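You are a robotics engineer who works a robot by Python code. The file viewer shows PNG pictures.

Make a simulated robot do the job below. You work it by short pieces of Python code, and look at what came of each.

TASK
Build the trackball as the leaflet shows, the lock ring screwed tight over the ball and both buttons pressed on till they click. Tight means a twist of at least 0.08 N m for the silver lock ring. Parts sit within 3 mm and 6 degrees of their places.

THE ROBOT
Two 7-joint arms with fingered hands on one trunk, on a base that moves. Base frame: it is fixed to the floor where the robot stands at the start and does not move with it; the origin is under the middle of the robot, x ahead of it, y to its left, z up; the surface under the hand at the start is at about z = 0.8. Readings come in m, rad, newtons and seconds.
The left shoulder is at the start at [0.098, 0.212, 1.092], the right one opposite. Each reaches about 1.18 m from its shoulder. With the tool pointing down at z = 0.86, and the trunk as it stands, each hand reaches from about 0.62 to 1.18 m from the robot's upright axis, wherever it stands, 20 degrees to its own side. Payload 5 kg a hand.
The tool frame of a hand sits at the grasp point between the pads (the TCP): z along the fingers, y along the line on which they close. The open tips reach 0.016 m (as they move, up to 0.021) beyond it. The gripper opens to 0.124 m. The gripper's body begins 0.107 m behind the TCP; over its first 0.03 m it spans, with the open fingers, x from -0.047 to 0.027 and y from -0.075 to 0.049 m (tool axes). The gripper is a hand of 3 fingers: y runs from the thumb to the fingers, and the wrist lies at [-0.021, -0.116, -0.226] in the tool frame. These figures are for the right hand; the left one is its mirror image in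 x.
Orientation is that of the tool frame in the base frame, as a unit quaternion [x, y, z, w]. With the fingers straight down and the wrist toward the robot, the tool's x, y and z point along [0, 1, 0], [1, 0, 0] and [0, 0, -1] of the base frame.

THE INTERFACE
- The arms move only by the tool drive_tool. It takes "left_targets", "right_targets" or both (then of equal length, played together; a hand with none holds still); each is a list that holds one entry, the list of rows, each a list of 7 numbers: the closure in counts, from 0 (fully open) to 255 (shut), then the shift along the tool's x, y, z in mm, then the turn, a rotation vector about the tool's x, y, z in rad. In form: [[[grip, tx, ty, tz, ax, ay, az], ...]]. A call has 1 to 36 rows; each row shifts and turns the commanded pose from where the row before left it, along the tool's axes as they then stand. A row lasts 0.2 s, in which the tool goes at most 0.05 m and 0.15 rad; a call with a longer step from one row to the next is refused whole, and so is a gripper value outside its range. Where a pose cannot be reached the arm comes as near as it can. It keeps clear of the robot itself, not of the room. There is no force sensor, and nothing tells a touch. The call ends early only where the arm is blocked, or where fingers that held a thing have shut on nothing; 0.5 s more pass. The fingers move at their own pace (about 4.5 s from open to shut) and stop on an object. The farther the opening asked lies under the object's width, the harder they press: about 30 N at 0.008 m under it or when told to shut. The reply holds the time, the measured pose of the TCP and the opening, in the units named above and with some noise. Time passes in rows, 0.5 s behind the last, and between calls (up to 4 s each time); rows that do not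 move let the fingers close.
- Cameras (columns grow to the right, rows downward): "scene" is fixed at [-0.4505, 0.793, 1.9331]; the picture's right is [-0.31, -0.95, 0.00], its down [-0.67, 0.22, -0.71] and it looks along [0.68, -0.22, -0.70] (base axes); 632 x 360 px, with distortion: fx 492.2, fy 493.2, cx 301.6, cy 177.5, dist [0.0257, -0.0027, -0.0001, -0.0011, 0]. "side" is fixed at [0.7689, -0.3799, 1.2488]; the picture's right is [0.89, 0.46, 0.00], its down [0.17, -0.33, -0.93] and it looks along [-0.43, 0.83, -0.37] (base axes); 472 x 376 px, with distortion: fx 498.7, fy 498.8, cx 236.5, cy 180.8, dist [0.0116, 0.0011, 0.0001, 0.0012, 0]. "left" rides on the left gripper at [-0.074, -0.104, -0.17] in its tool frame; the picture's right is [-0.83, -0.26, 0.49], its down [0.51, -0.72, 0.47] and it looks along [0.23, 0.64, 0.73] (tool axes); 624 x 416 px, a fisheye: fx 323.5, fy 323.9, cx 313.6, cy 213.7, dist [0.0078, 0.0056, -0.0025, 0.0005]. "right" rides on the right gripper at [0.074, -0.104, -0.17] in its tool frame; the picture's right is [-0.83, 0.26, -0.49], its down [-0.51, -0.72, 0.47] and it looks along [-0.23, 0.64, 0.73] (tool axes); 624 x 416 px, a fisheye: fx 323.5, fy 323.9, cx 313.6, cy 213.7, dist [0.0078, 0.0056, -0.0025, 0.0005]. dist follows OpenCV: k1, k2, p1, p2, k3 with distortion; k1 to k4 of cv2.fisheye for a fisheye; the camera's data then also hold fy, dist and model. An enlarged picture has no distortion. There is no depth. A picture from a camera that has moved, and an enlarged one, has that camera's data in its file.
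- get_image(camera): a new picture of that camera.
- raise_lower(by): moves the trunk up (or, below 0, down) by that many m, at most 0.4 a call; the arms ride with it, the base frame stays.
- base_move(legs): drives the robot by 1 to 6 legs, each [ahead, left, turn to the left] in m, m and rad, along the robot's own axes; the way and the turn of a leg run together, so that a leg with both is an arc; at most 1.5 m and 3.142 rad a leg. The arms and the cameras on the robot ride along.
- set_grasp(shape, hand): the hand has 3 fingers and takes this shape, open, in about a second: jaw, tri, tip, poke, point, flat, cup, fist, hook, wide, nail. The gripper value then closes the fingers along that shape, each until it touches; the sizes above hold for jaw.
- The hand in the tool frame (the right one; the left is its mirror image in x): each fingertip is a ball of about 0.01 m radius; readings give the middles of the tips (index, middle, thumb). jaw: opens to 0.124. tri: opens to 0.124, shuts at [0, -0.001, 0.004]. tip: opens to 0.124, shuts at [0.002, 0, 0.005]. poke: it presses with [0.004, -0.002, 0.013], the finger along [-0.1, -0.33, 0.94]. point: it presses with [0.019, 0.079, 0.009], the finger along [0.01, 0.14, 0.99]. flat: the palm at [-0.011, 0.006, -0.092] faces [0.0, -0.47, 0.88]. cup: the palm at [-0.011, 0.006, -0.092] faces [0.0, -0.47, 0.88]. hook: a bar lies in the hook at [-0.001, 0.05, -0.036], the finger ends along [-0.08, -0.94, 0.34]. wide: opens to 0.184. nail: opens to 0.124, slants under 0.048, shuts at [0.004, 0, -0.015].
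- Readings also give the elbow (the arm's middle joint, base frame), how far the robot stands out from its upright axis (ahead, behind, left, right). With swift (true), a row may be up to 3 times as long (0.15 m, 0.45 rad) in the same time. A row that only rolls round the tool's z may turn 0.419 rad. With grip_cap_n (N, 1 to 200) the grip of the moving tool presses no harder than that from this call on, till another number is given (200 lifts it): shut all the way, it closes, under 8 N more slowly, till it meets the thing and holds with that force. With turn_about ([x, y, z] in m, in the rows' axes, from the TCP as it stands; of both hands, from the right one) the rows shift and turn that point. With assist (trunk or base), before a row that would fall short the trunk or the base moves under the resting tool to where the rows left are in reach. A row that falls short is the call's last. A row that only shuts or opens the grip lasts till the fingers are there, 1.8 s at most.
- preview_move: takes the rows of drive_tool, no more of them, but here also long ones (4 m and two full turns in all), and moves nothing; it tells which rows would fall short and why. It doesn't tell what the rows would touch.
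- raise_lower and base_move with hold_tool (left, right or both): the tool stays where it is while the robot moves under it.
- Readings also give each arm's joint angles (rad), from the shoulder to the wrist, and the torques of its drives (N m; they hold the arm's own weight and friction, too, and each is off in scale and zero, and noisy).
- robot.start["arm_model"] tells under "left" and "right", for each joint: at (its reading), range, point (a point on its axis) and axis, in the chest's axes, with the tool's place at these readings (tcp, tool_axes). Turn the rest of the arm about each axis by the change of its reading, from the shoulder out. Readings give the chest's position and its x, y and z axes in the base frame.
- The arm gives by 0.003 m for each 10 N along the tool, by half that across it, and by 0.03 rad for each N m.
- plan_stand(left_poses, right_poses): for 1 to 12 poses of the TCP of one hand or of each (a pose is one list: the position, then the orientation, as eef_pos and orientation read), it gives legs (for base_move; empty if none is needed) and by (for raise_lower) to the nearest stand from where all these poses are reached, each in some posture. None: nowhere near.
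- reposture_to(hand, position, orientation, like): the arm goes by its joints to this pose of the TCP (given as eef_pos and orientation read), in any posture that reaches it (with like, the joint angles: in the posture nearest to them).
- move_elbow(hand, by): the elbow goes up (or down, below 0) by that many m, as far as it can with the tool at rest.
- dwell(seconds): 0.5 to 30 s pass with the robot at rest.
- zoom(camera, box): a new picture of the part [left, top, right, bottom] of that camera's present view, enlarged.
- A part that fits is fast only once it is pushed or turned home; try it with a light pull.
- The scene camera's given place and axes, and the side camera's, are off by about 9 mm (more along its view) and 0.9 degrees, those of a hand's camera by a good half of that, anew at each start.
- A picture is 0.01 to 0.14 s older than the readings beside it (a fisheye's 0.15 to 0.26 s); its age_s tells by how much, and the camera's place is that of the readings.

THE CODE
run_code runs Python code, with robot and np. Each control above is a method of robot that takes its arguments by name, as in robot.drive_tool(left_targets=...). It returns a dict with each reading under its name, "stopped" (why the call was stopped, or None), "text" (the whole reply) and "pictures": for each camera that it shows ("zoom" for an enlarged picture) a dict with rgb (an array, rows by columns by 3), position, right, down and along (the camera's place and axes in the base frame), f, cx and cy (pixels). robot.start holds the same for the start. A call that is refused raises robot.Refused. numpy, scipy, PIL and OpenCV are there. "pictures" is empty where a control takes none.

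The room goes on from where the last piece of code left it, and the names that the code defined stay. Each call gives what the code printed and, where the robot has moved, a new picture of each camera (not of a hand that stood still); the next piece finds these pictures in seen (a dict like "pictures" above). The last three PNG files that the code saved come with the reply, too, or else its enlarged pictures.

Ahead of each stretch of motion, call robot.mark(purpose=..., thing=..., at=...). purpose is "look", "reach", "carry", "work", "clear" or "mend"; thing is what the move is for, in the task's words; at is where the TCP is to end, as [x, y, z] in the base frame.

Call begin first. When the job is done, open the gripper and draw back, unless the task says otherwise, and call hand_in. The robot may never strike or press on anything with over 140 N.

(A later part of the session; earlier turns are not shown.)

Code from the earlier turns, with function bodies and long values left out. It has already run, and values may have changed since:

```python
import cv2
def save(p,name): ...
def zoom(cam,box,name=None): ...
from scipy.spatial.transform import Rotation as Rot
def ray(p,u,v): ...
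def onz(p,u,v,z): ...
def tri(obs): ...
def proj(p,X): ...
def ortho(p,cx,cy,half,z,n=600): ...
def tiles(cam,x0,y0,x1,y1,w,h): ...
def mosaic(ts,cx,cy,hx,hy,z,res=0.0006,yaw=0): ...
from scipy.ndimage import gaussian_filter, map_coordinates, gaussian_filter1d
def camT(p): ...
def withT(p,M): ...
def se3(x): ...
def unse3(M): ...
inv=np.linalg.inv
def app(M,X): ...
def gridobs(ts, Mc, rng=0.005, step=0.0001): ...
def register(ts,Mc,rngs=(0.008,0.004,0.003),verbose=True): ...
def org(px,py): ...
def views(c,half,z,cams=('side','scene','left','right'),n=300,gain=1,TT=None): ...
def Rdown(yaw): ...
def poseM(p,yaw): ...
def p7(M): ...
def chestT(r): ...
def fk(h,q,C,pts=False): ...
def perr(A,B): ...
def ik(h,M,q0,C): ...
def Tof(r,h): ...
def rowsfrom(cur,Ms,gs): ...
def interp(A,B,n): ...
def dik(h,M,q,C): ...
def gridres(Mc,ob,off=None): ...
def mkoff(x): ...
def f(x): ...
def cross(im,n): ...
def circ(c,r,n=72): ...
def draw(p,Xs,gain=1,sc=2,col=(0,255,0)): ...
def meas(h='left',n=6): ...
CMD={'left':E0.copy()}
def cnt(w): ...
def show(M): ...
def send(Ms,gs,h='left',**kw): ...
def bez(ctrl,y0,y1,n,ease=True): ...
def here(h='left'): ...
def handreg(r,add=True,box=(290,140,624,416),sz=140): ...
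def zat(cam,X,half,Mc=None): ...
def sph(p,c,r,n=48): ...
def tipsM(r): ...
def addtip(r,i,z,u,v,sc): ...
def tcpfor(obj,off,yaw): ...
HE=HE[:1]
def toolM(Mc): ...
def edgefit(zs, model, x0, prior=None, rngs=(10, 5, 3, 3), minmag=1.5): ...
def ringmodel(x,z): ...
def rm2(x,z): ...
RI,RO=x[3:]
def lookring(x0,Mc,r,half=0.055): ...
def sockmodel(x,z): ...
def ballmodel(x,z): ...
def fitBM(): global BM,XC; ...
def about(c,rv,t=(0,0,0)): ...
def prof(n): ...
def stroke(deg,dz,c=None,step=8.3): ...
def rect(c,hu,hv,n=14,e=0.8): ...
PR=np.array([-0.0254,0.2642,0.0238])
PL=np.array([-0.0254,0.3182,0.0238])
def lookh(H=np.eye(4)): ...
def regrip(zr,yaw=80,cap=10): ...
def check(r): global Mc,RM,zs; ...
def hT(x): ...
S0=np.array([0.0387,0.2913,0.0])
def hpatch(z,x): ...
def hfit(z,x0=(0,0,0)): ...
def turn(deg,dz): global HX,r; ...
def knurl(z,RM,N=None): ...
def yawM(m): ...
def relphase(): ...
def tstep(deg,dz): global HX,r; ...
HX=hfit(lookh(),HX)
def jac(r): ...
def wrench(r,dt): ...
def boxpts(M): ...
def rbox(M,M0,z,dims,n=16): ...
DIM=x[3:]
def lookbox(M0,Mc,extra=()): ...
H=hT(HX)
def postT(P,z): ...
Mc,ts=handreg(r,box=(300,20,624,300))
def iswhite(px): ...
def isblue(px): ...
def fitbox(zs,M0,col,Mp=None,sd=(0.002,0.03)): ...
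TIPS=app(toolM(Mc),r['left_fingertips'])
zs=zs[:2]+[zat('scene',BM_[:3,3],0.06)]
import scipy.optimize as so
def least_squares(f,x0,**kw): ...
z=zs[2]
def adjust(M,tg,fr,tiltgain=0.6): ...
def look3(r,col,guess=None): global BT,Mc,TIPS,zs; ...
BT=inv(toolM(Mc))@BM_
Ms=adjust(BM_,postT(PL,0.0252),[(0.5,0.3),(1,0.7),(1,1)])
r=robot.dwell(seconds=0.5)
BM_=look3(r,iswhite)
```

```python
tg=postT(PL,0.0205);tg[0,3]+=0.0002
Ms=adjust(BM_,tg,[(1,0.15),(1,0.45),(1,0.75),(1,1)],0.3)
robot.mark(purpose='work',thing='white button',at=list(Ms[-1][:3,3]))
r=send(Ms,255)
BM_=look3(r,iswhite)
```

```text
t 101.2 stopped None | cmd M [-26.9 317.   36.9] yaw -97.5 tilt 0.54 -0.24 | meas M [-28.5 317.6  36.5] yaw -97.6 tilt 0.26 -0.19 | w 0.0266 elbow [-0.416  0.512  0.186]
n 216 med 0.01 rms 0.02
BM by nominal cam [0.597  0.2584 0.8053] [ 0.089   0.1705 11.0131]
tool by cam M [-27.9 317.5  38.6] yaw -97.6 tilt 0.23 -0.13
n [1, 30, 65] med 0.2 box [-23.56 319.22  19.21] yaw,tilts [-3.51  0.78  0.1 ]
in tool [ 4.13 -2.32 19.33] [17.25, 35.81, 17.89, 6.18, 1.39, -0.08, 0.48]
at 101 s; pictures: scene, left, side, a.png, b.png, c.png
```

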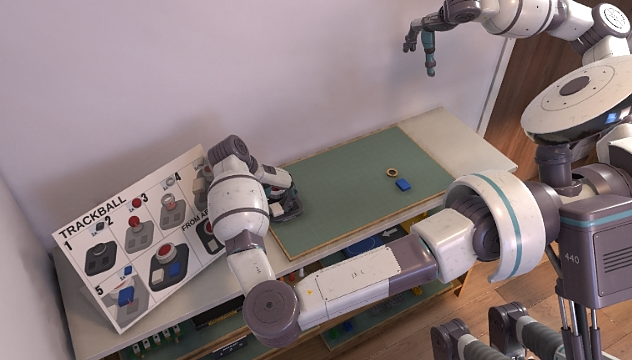

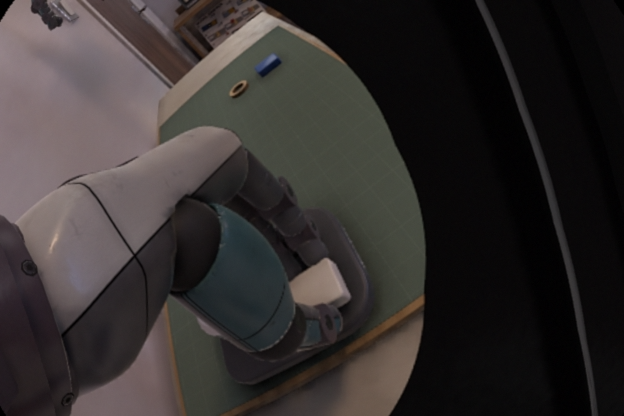

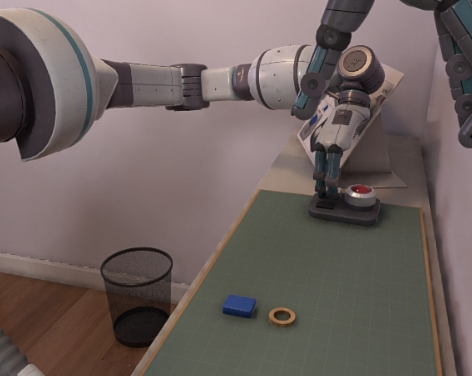

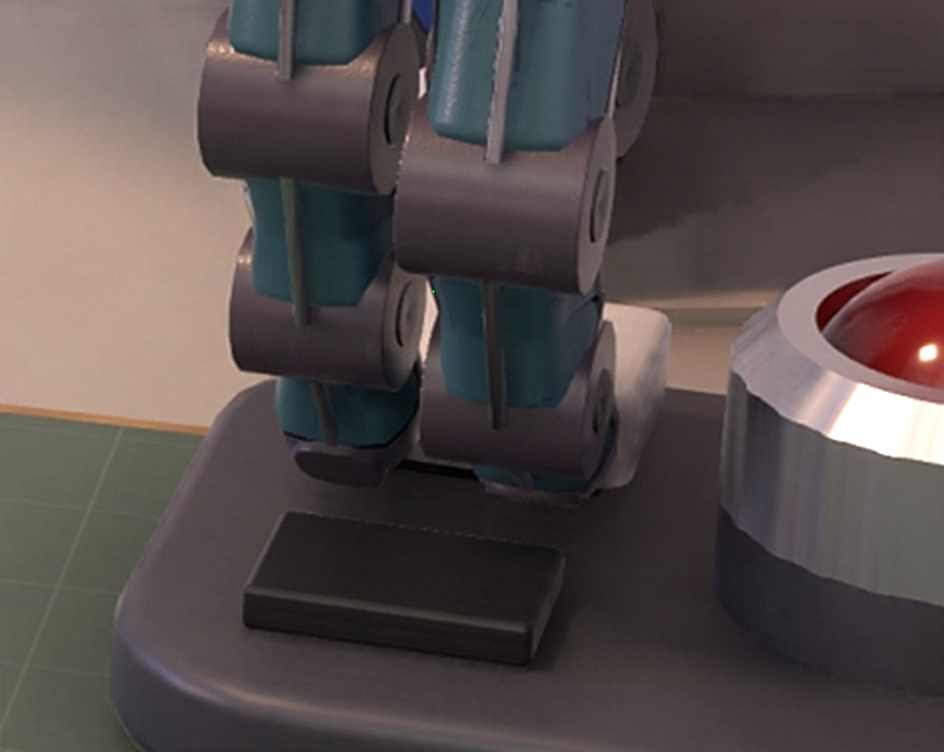

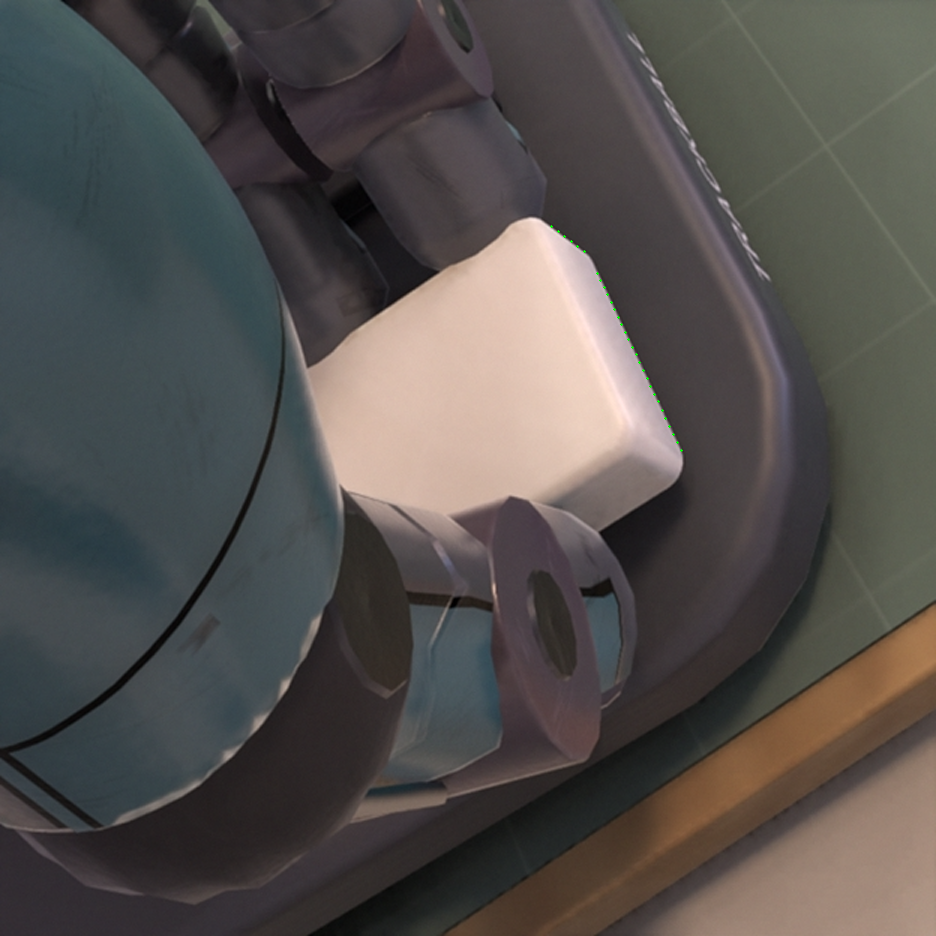

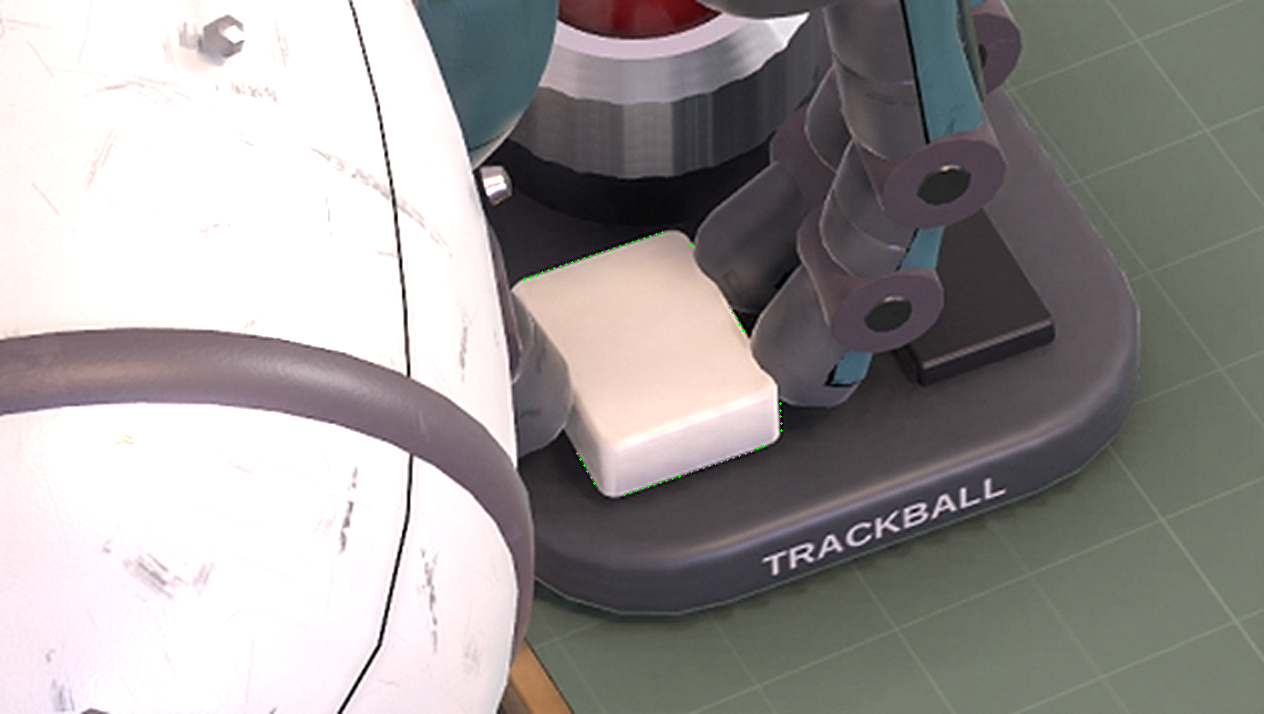

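```python
BT[:3,3]=[0.0034,-0.0027,0.0164]
def dz(ds): return [about([0,0,0],[0,0,0],[0,0,d*1e-3])@CMD['left'] for d in ds]
Ms=dz([-1,-2,-3,-4,-5,-6,-7])
robot.mark(purpose='work',thing='white button',at=list(Ms[-1][:3,3]))
r=send(Ms,255,grip_cap_n=18);r=robot.dwell(seconds=0.5);print(r['left_fingertips'])
BM_=look3(r,iswhite,postT(PL,0.0185))
```

```text
t 102.7 stopped None | cmd M [-26.9 317.   29.9] yaw -97.5 tilt 0.54 -0.24 | meas M [-28.3 317.3  34.6] yaw -97.6 tilt 0.15 -0.21 | w 0.0264 elbow [-0.421  0.509  0.185]
[[-0.0089, 0.0215, 0.0032], [0.0156, 0.0193, 0.0047], [-0.0006, -0.028, 0.0029]]
n 220 med 0.012 rms 0.022
BM by nominal cam [0.5966 0.2603 0.8071] [ 0.146   0.0601 11.1561]
tool by cam M [-28.3 317.1  34.5] yaw -97.6 tilt 0.06 -0.16
n [6, 30, 60] med 0.18 box [-24.49 319.48  18.76] yaw,tilts [-3.29  0.13  0.56]
in tool [ 3.52 -2.89 15.73] [13.87, 33.17, 12.73, 5.81, 0.73, -0.35, 0.53]
at 103 s; pictures: scene, side, a.png, b.png, c.png
```

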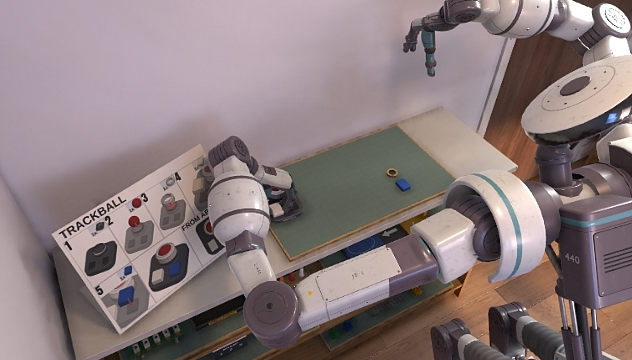

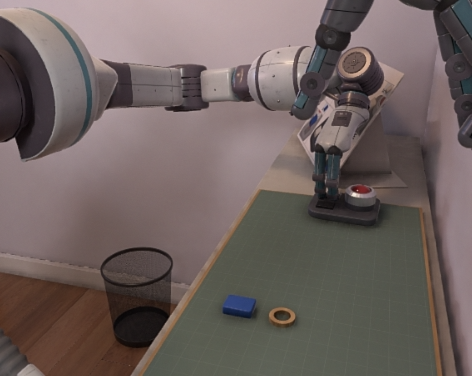

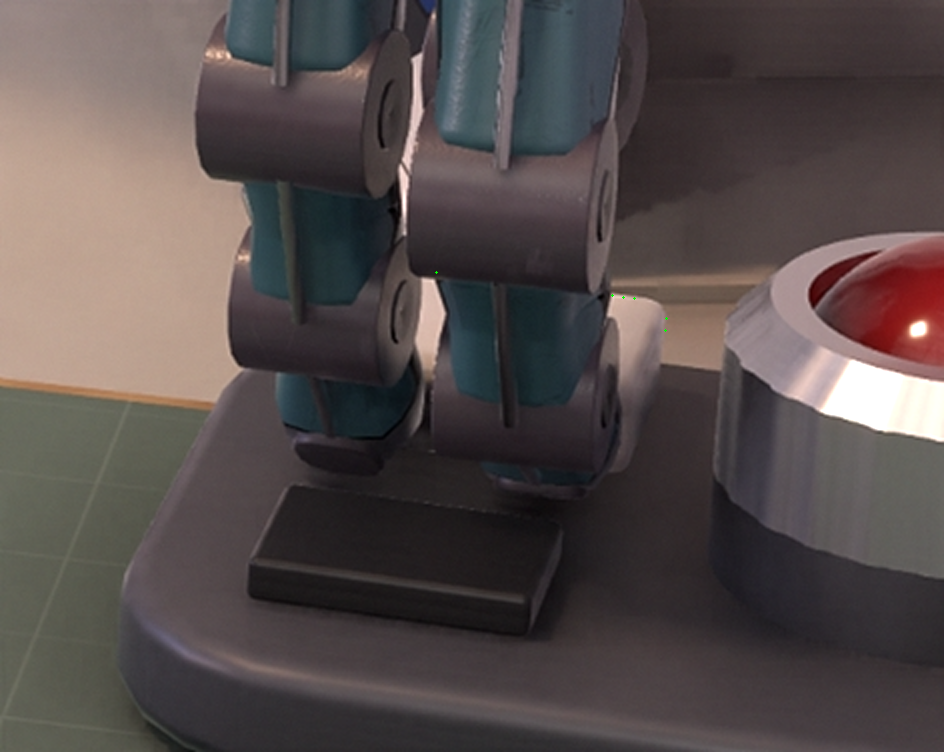

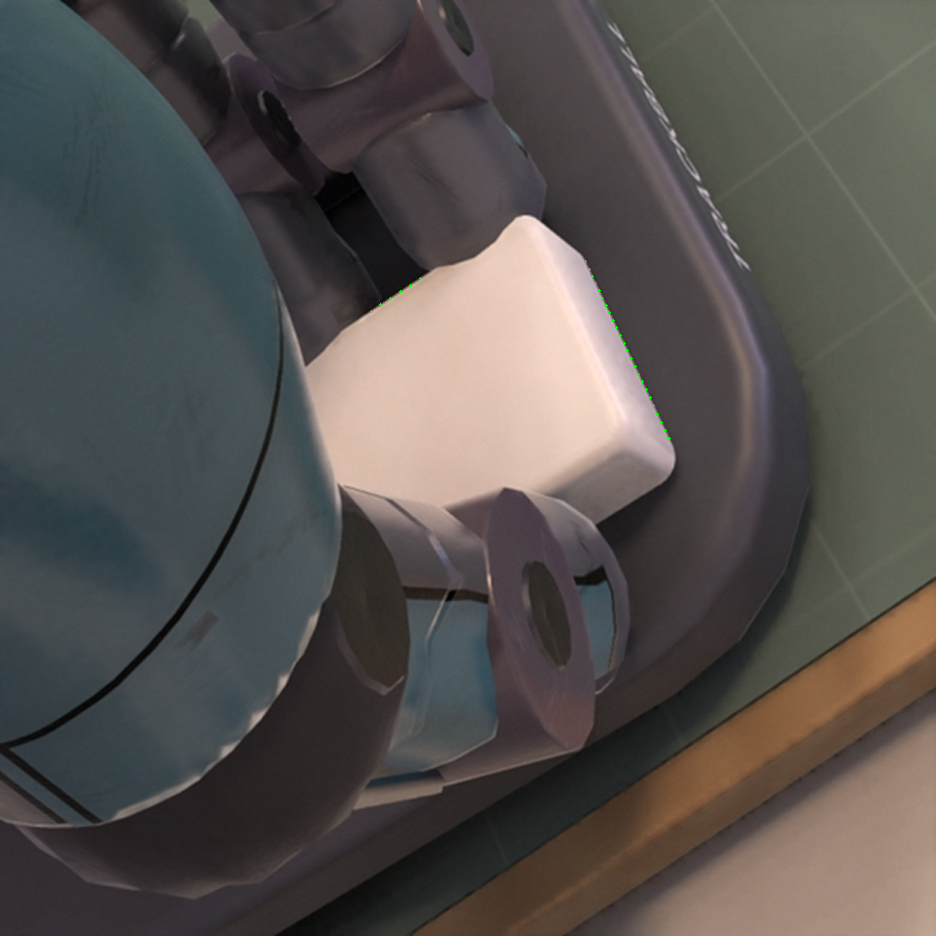

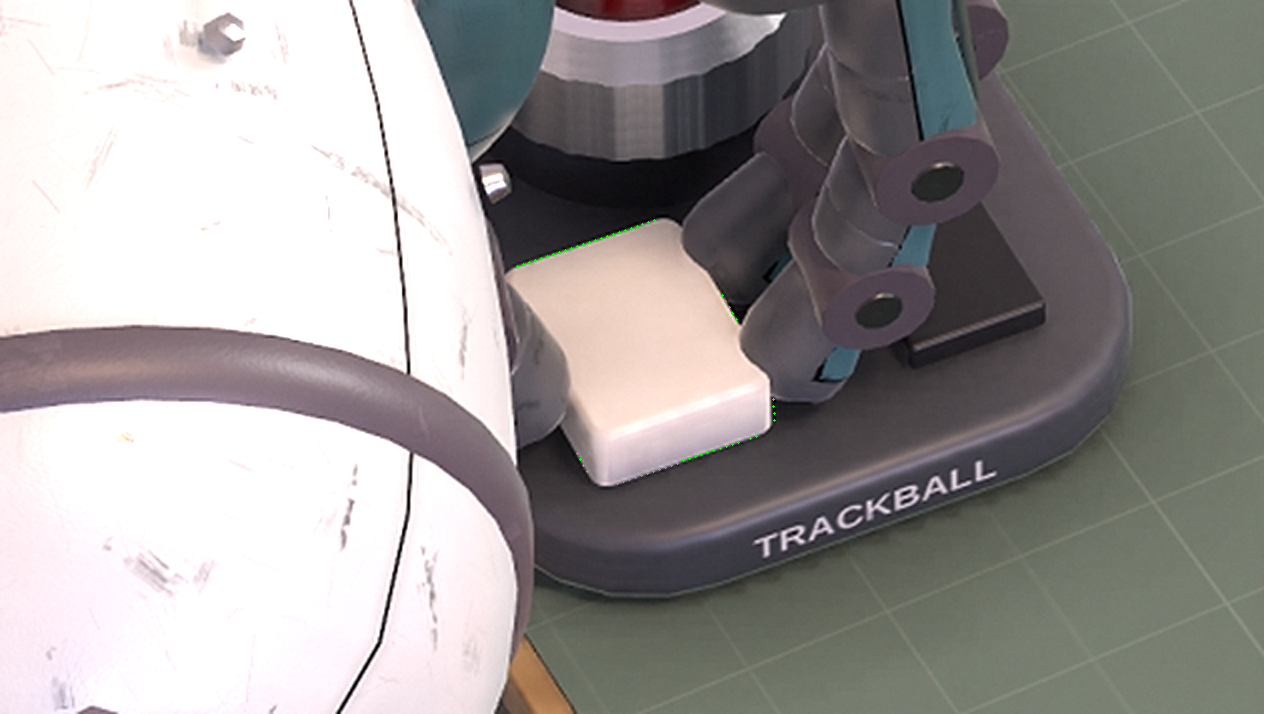

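```python
def fixed():
    return zoom('side',[302,180,381,243]),zoom('scene',[230,175,335,235])
def cmpfix(a,b):
    g=lambda z:np.clip(np.asarray(z['rgb'])*2.0,0,255)
    save(np.hstack([g(a[0]),g(b[0]),np.clip(128+3*(g(b[0])-g(a[0])),0,255)]),'a.png');save(np.vstack([g(a[1]),g(b[1]),np.clip(128+3*(g(b[1])-g(a[1])),0,255)]),'c.png')
f0=fixed()
Ms=dz([2.5,5,6.3,7.3])
robot.mark(purpose='work',thing='white button',at=list(Ms[-1][:3,3]))
r=send(Ms,255);r=robot.dwell(seconds=0.5);print(r['left_fingertips'])
BM_=look3(r,iswhite);f1=fixed();cmpfix(f0,f1)
```

```text
t 104.3 stopped None | cmd M [-26.9 317.   37.2] yaw -97.5 tilt 0.54 -0.24 | meas M [-28.5 316.8  37.4] yaw -97.6 tilt 0.26 -0.19 | w 0.026 elbow [-0.415  0.508  0.184]
[[-0.0089, 0.0215, 0.0032], [0.0156, 0.0193, 0.0047], [-0.0006, -0.028, 0.0029]]
n 211 med 0.012 rms 0.02
BM by nominal cam [0.5955 0.2585 0.8059] [ 0.0592  0.1245 11.017 ]
tool by cam M [-28.4 317.   38. ] yaw -97.6 tilt 0.22 -0.14
n [8, 32, 65] med 0.2 box [-24.77 319.67  21.64] yaw,tilts [-3.45  1.3   0.62]
in tool [ 3.34 -3.13 16.34] [16.6, 37.15, 17.17, 5.97, 1.66, -0.39, 0.58]
at 105 s; pictures: scene, left, side, b.png, a.png, c.png
```

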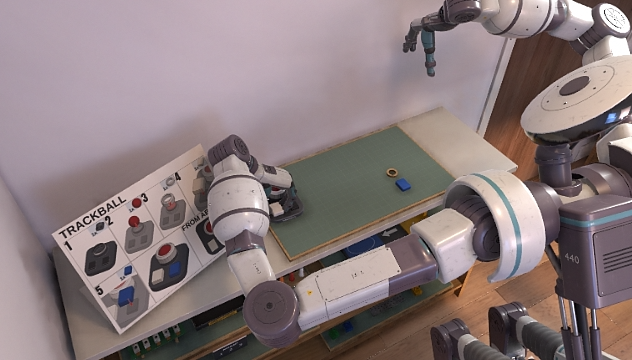

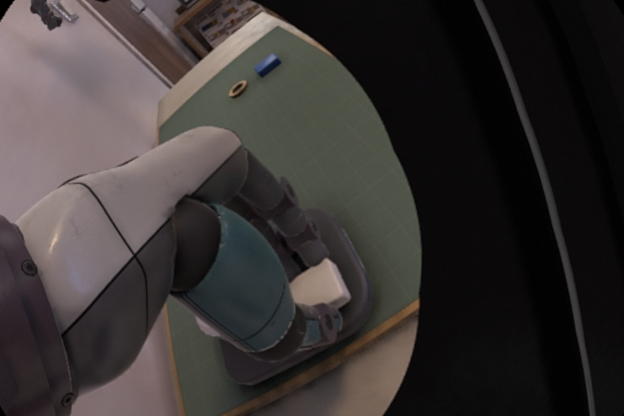

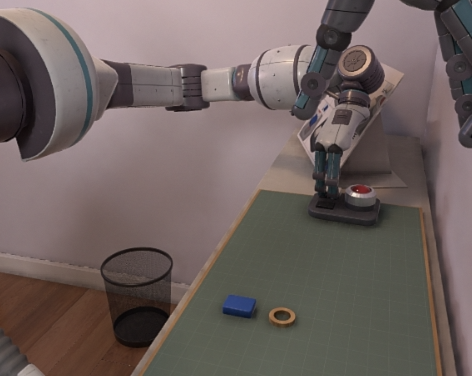

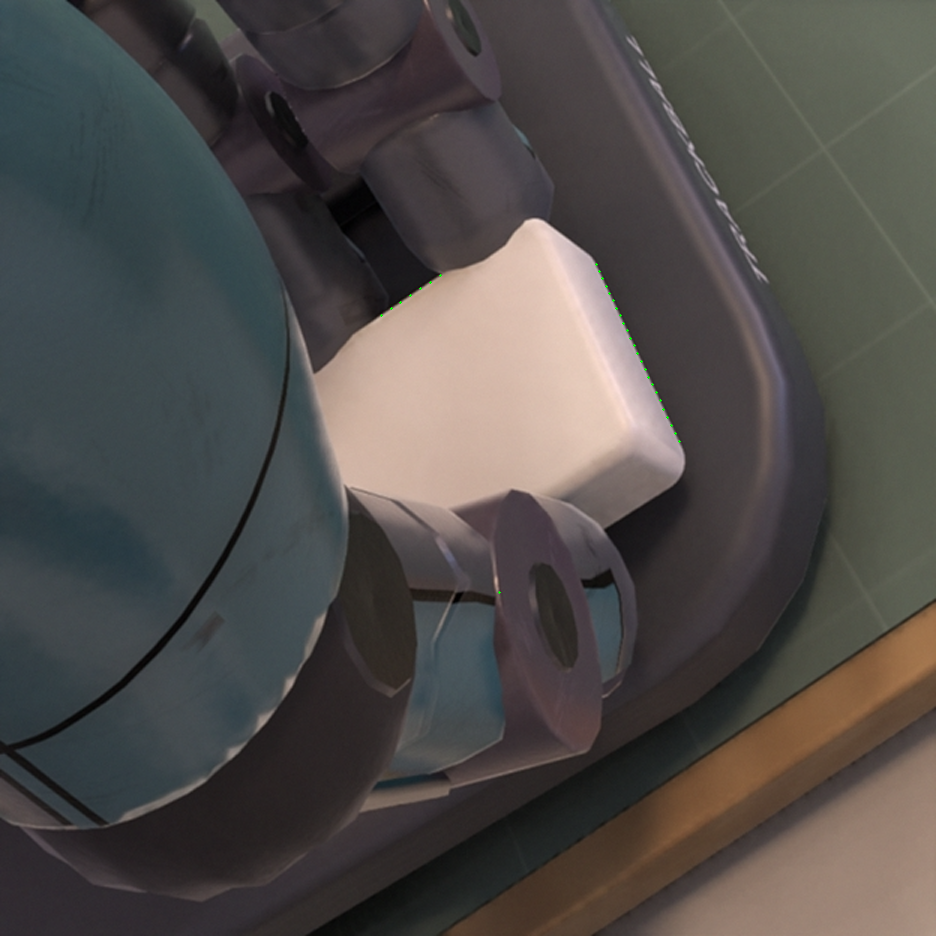

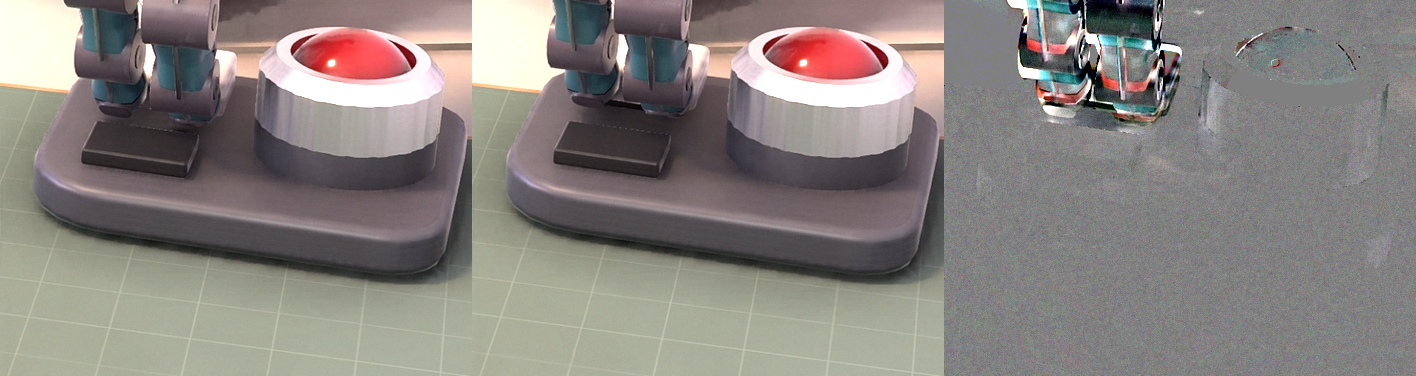

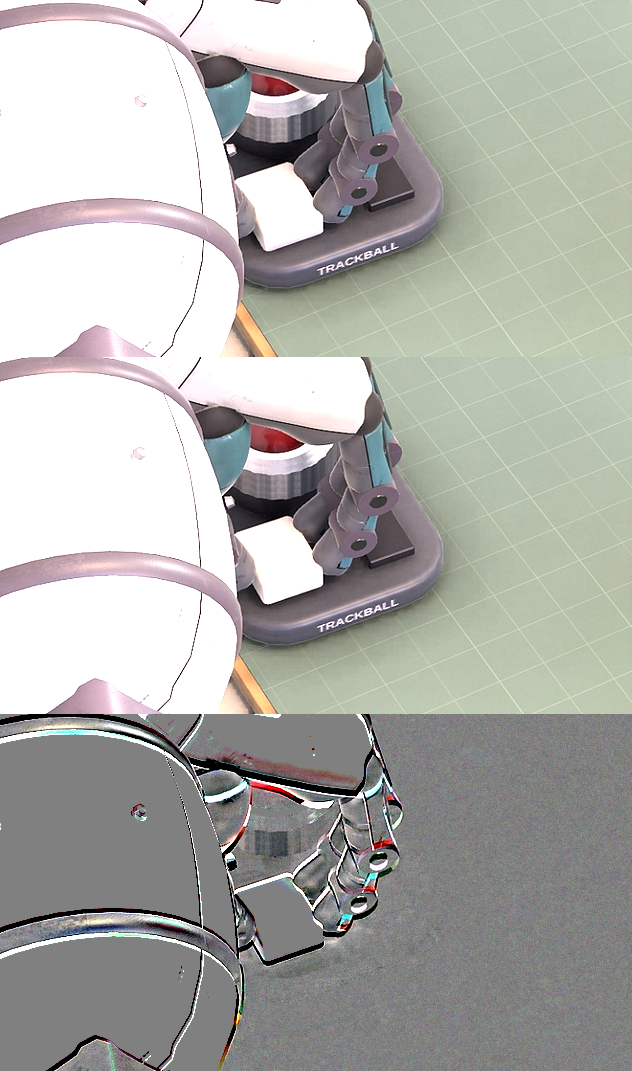

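```python
Ms=dz([2.5,5,4,2,0,-1.5,-3])
robot.mark(purpose='mend',thing='white button',at=list(Ms[-1][:3,3]))
A=dz([-0.5])[0]
r=send(Ms+[Ms[-1],A,A],[255]*7+[cnt(0.036),cnt(0.036),255],grip_cap_n=20);print(r['left_fingertips'])
BM_=look3(r,iswhite,postT(PL,0.019));f1=fixed()
```

```text
t 108.5 stopped None | cmd M [-26.9 317.   36.7] yaw -97.5 tilt 0.54 -0.24 | meas M [-27.6 318.   37.3] yaw -97.4 tilt 0.36 -0.06 | w 0.0271 elbow [-0.421  0.512  0.191]
[[-0.0084, 0.023, 0.0053], [0.0157, 0.0208, 0.0055], [0.0005, -0.0248, 0.003]]
n 231 med 0.012 rms 0.022
BM by nominal cam [0.5966 0.2579 0.8061] [ 0.0875  0.084  10.9442]
tool by cam M [-27.9 317.9  36.9] yaw -97.5 tilt 0.22 -0.13
n [6, 31, 64] med 0.22 box [-24.94 319.09  19.61] yaw,tilts [-3.28 -0.    2.71]
in tool [ 2.88 -1.59 17.3 ] [16.88, 34.23, 16.83, 7.61, 2.11, -0.26, 0.7]
at 109 s; pictures: scene, side, a.png, b.png, c.png
```

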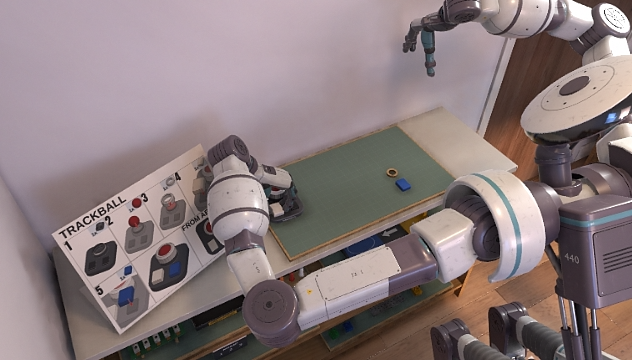

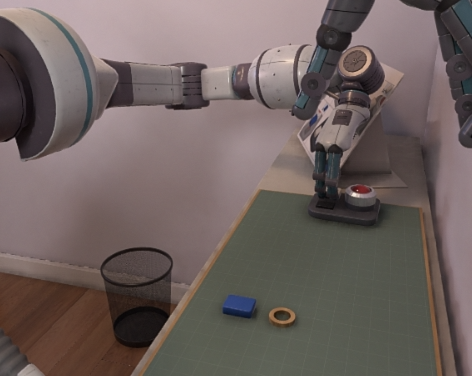

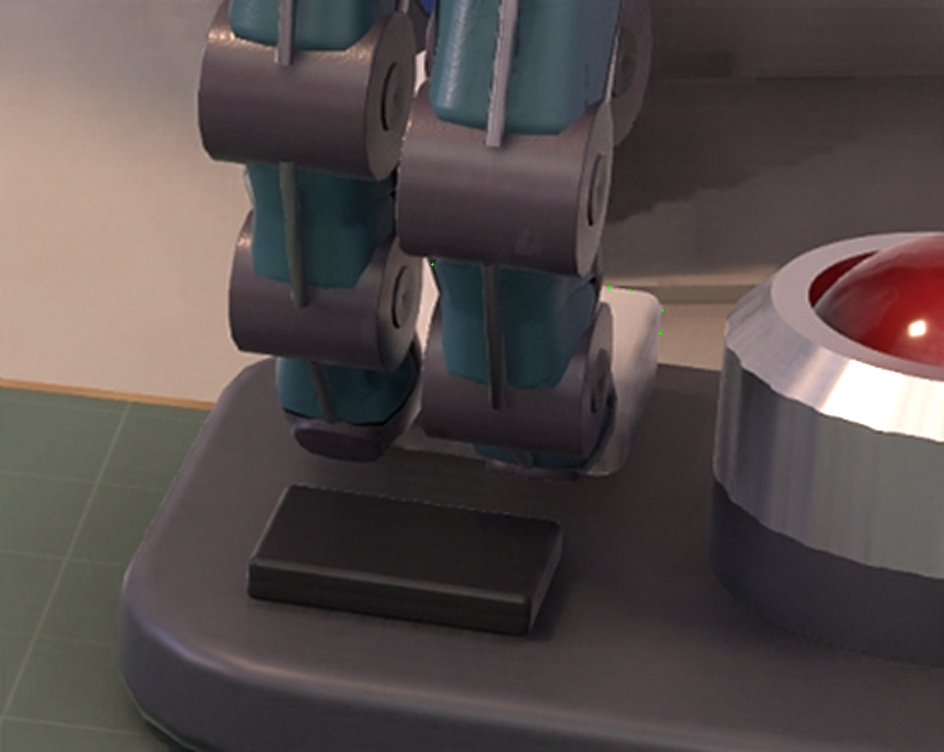

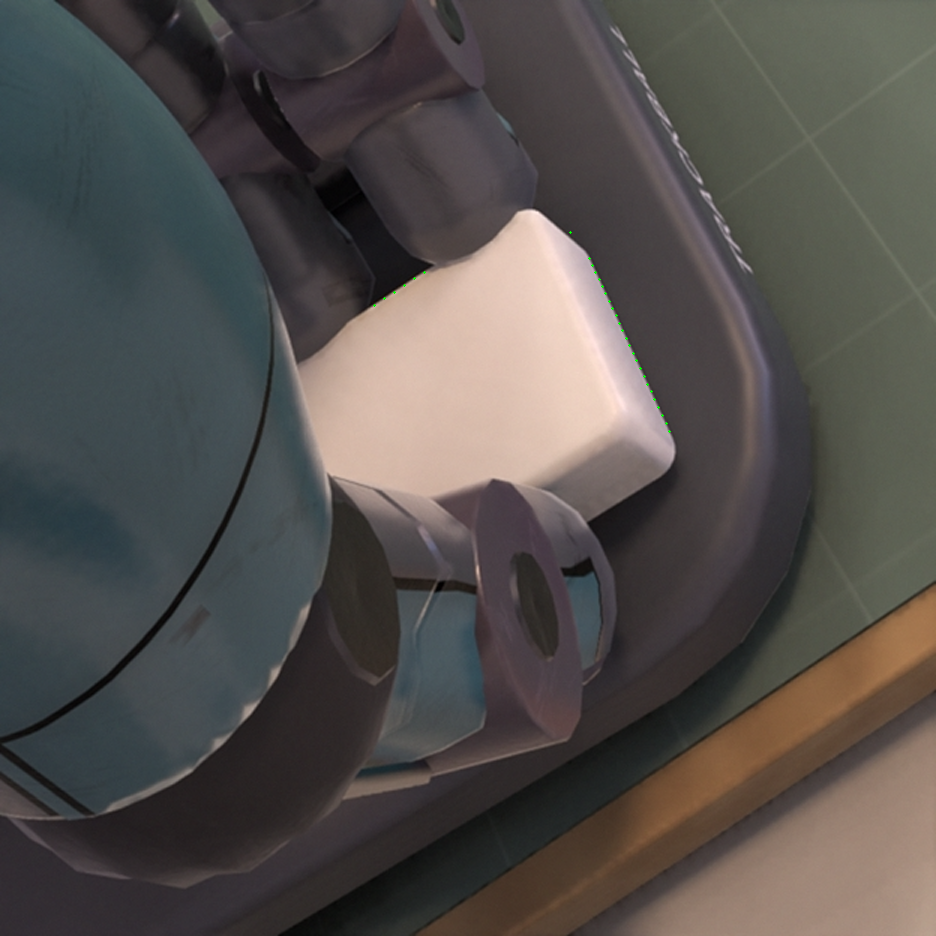

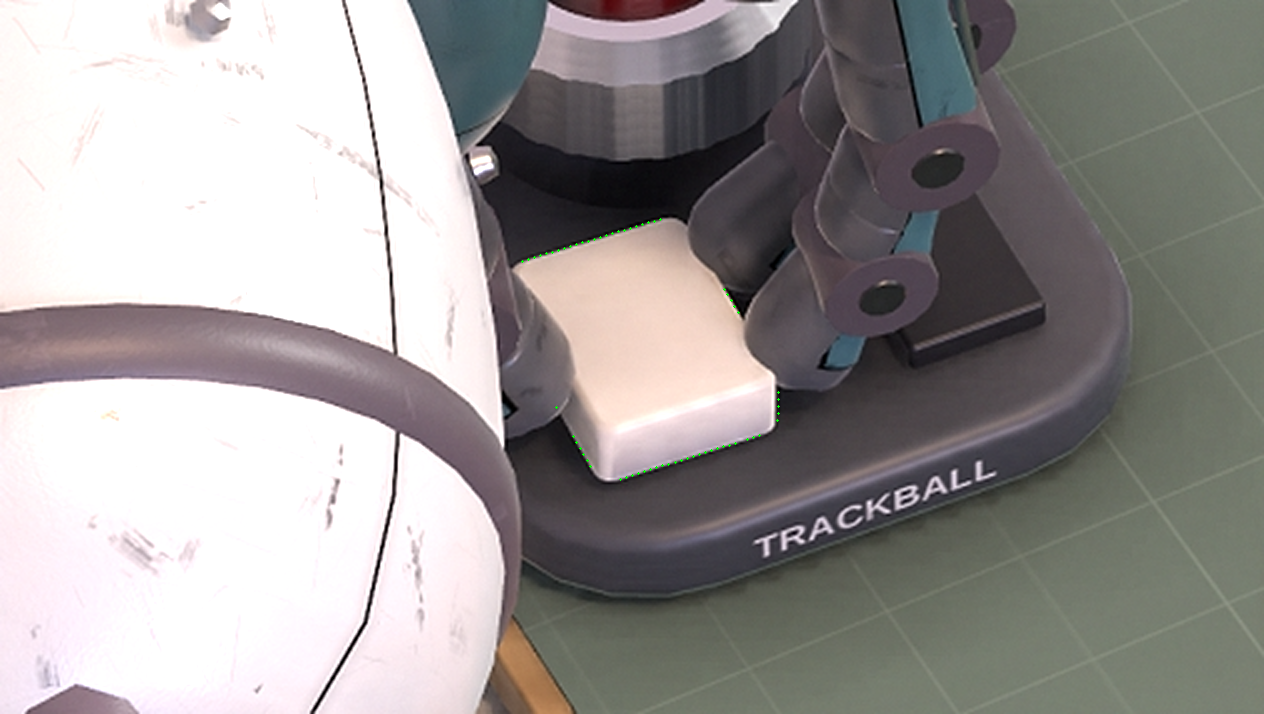

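```python
Ms=[about([0,0,0],[0,0,0],[0,0.0005,-d*1e-3])@CMD['left'] for d in (1.5,3,4.5,6,7.5,9,10)]
robot.mark(purpose='work',thing='white button',at=list(Ms[-1][:3,3]))
r0=r
r=send(Ms,255,grip_cap_n=28);r=robot.dwell(seconds=0.5);print(r['left_fingertips'])
BM_=look3(r,iswhite,postT(PL,0.0185));f2=fixed();print(wrench(r,np.array(r['left_joint torques'])-[17,35.8,17.1,6.1,1.58,-0.3,0.62])[0])
```

```text
t 110.0 stopped None | cmd M [-26.9 317.5  26.7] yaw -97.5 tilt 0.54 -0.24 | meas M [-27.9 318.2  33.3] yaw -97.3 tilt 0.13 -0.10 | w 0.026 elbow [-0.423  0.511  0.187]
[[-0.0089, 0.0222, 0.0036], [0.0153, 0.0215, 0.0039], [0.0005, -0.0248, 0.003]]
n 224 med 0.011 rms 0.02
BM by nominal cam [0.5958 0.2602 0.8059] [ 0.1624  0.1472 11.0201]
tool by cam M [-28.  318.1  34.3] yaw -97.5 tilt -0.03 -0.05
n [6, 31, 61] med 0.19 box [-24.88 319.33  17.87] yaw,tilts [-3.54 -0.4   0.74]
in tool [ 2.87 -1.66 16.38] [10.14, 30.02, 9.76, 6.78, 0.67, -0.2, 0.32]
[ -1.7185  -3.9779 -16.5795  -0.1407  -0.4999   0.0782]
at 111 s; pictures: scene, side, a.png, b.png, c.png
```

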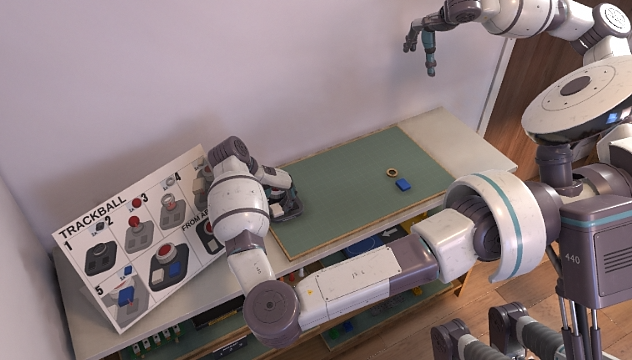

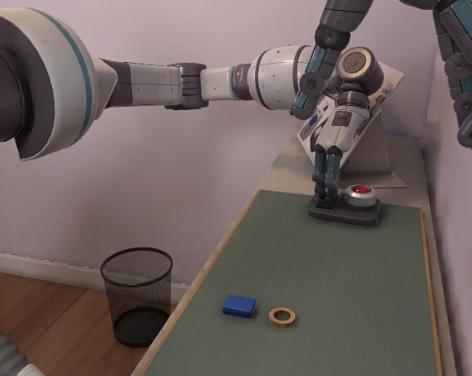

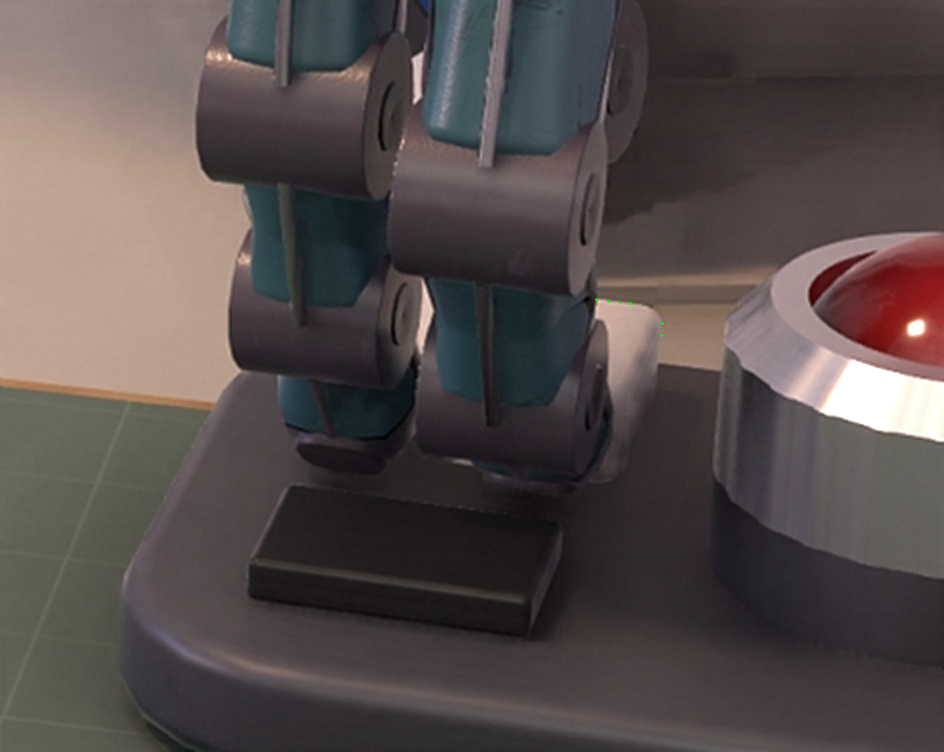

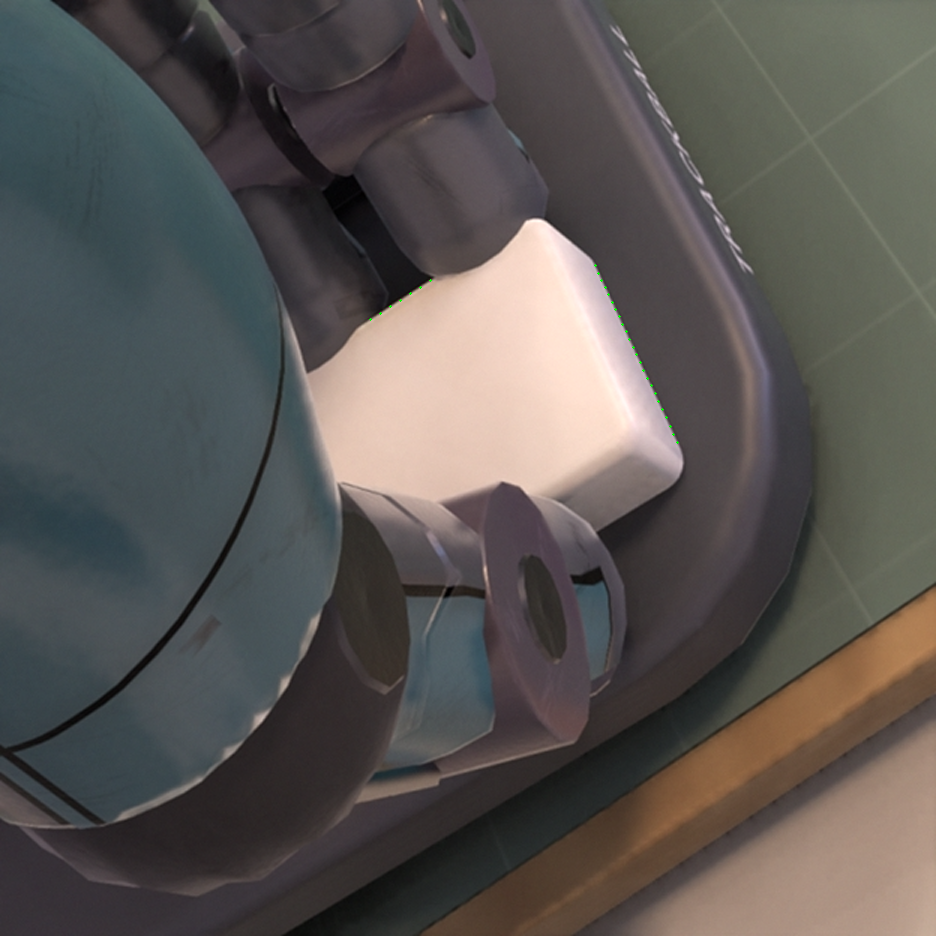

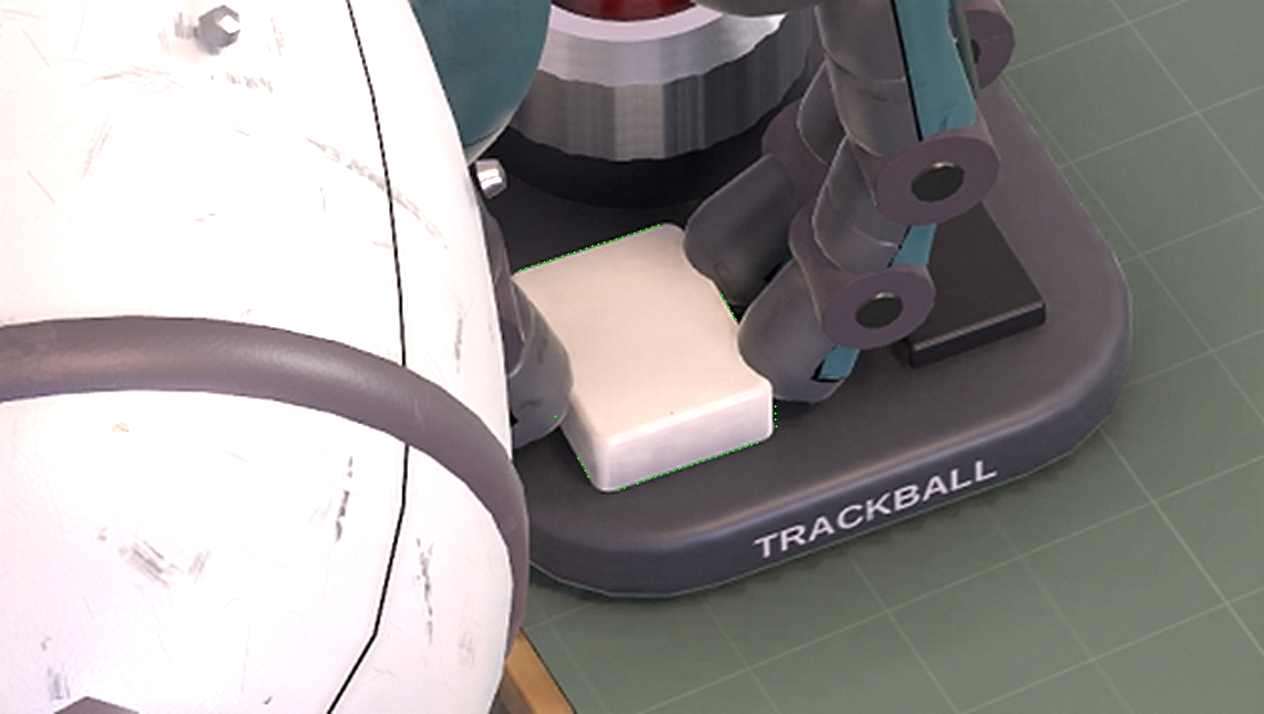

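```python
Ms=dz([3.5,7,8.8,9.8])
robot.mark(purpose='work',thing='white button',at=list(Ms[-1][:3,3]))
r=send(Ms,255,grip_cap_n=14);r=robot.dwell(seconds=0.5);print(r['left_fingertips'])
BM_=look3(r,iswhite,postT(PL,0.0195));f3=fixed();cmpfix(f2,f3)
```

```text
t 111.6 stopped None | cmd M [-26.9 317.5  36.5] yaw -97.5 tilt 0.54 -0.24 | meas M [-28.3 317.2  36.5] yaw -97.3 tilt 0.38 -0.17 | w 0.0261 elbow [-0.423  0.511  0.187]
[[-0.008, 0.0216, 0.0054], [0.0157, 0.022, 0.0044], [0.0004, -0.0251, 0.0039]]
n 224 med 0.01 rms 0.019
BM by nominal cam [0.5939 0.259  0.8074] [ 0.1007  0.064  10.8348]
tool by cam M [-28.1 318.1  35.5] yaw -97.5 tilt 0.26 -0.20
n [6, 30, 59] med 0.19 box [-24.93 319.21  17.82] yaw,tilts [-3.56 -0.24  0.15]
in tool [ 3.03 -1.54 17.71] [18.45, 36.14, 17.58, 4.91, 1.86, -0.01, 0.46]
at 112 s; pictures: scene, side, b.png, a.png, c.png
```

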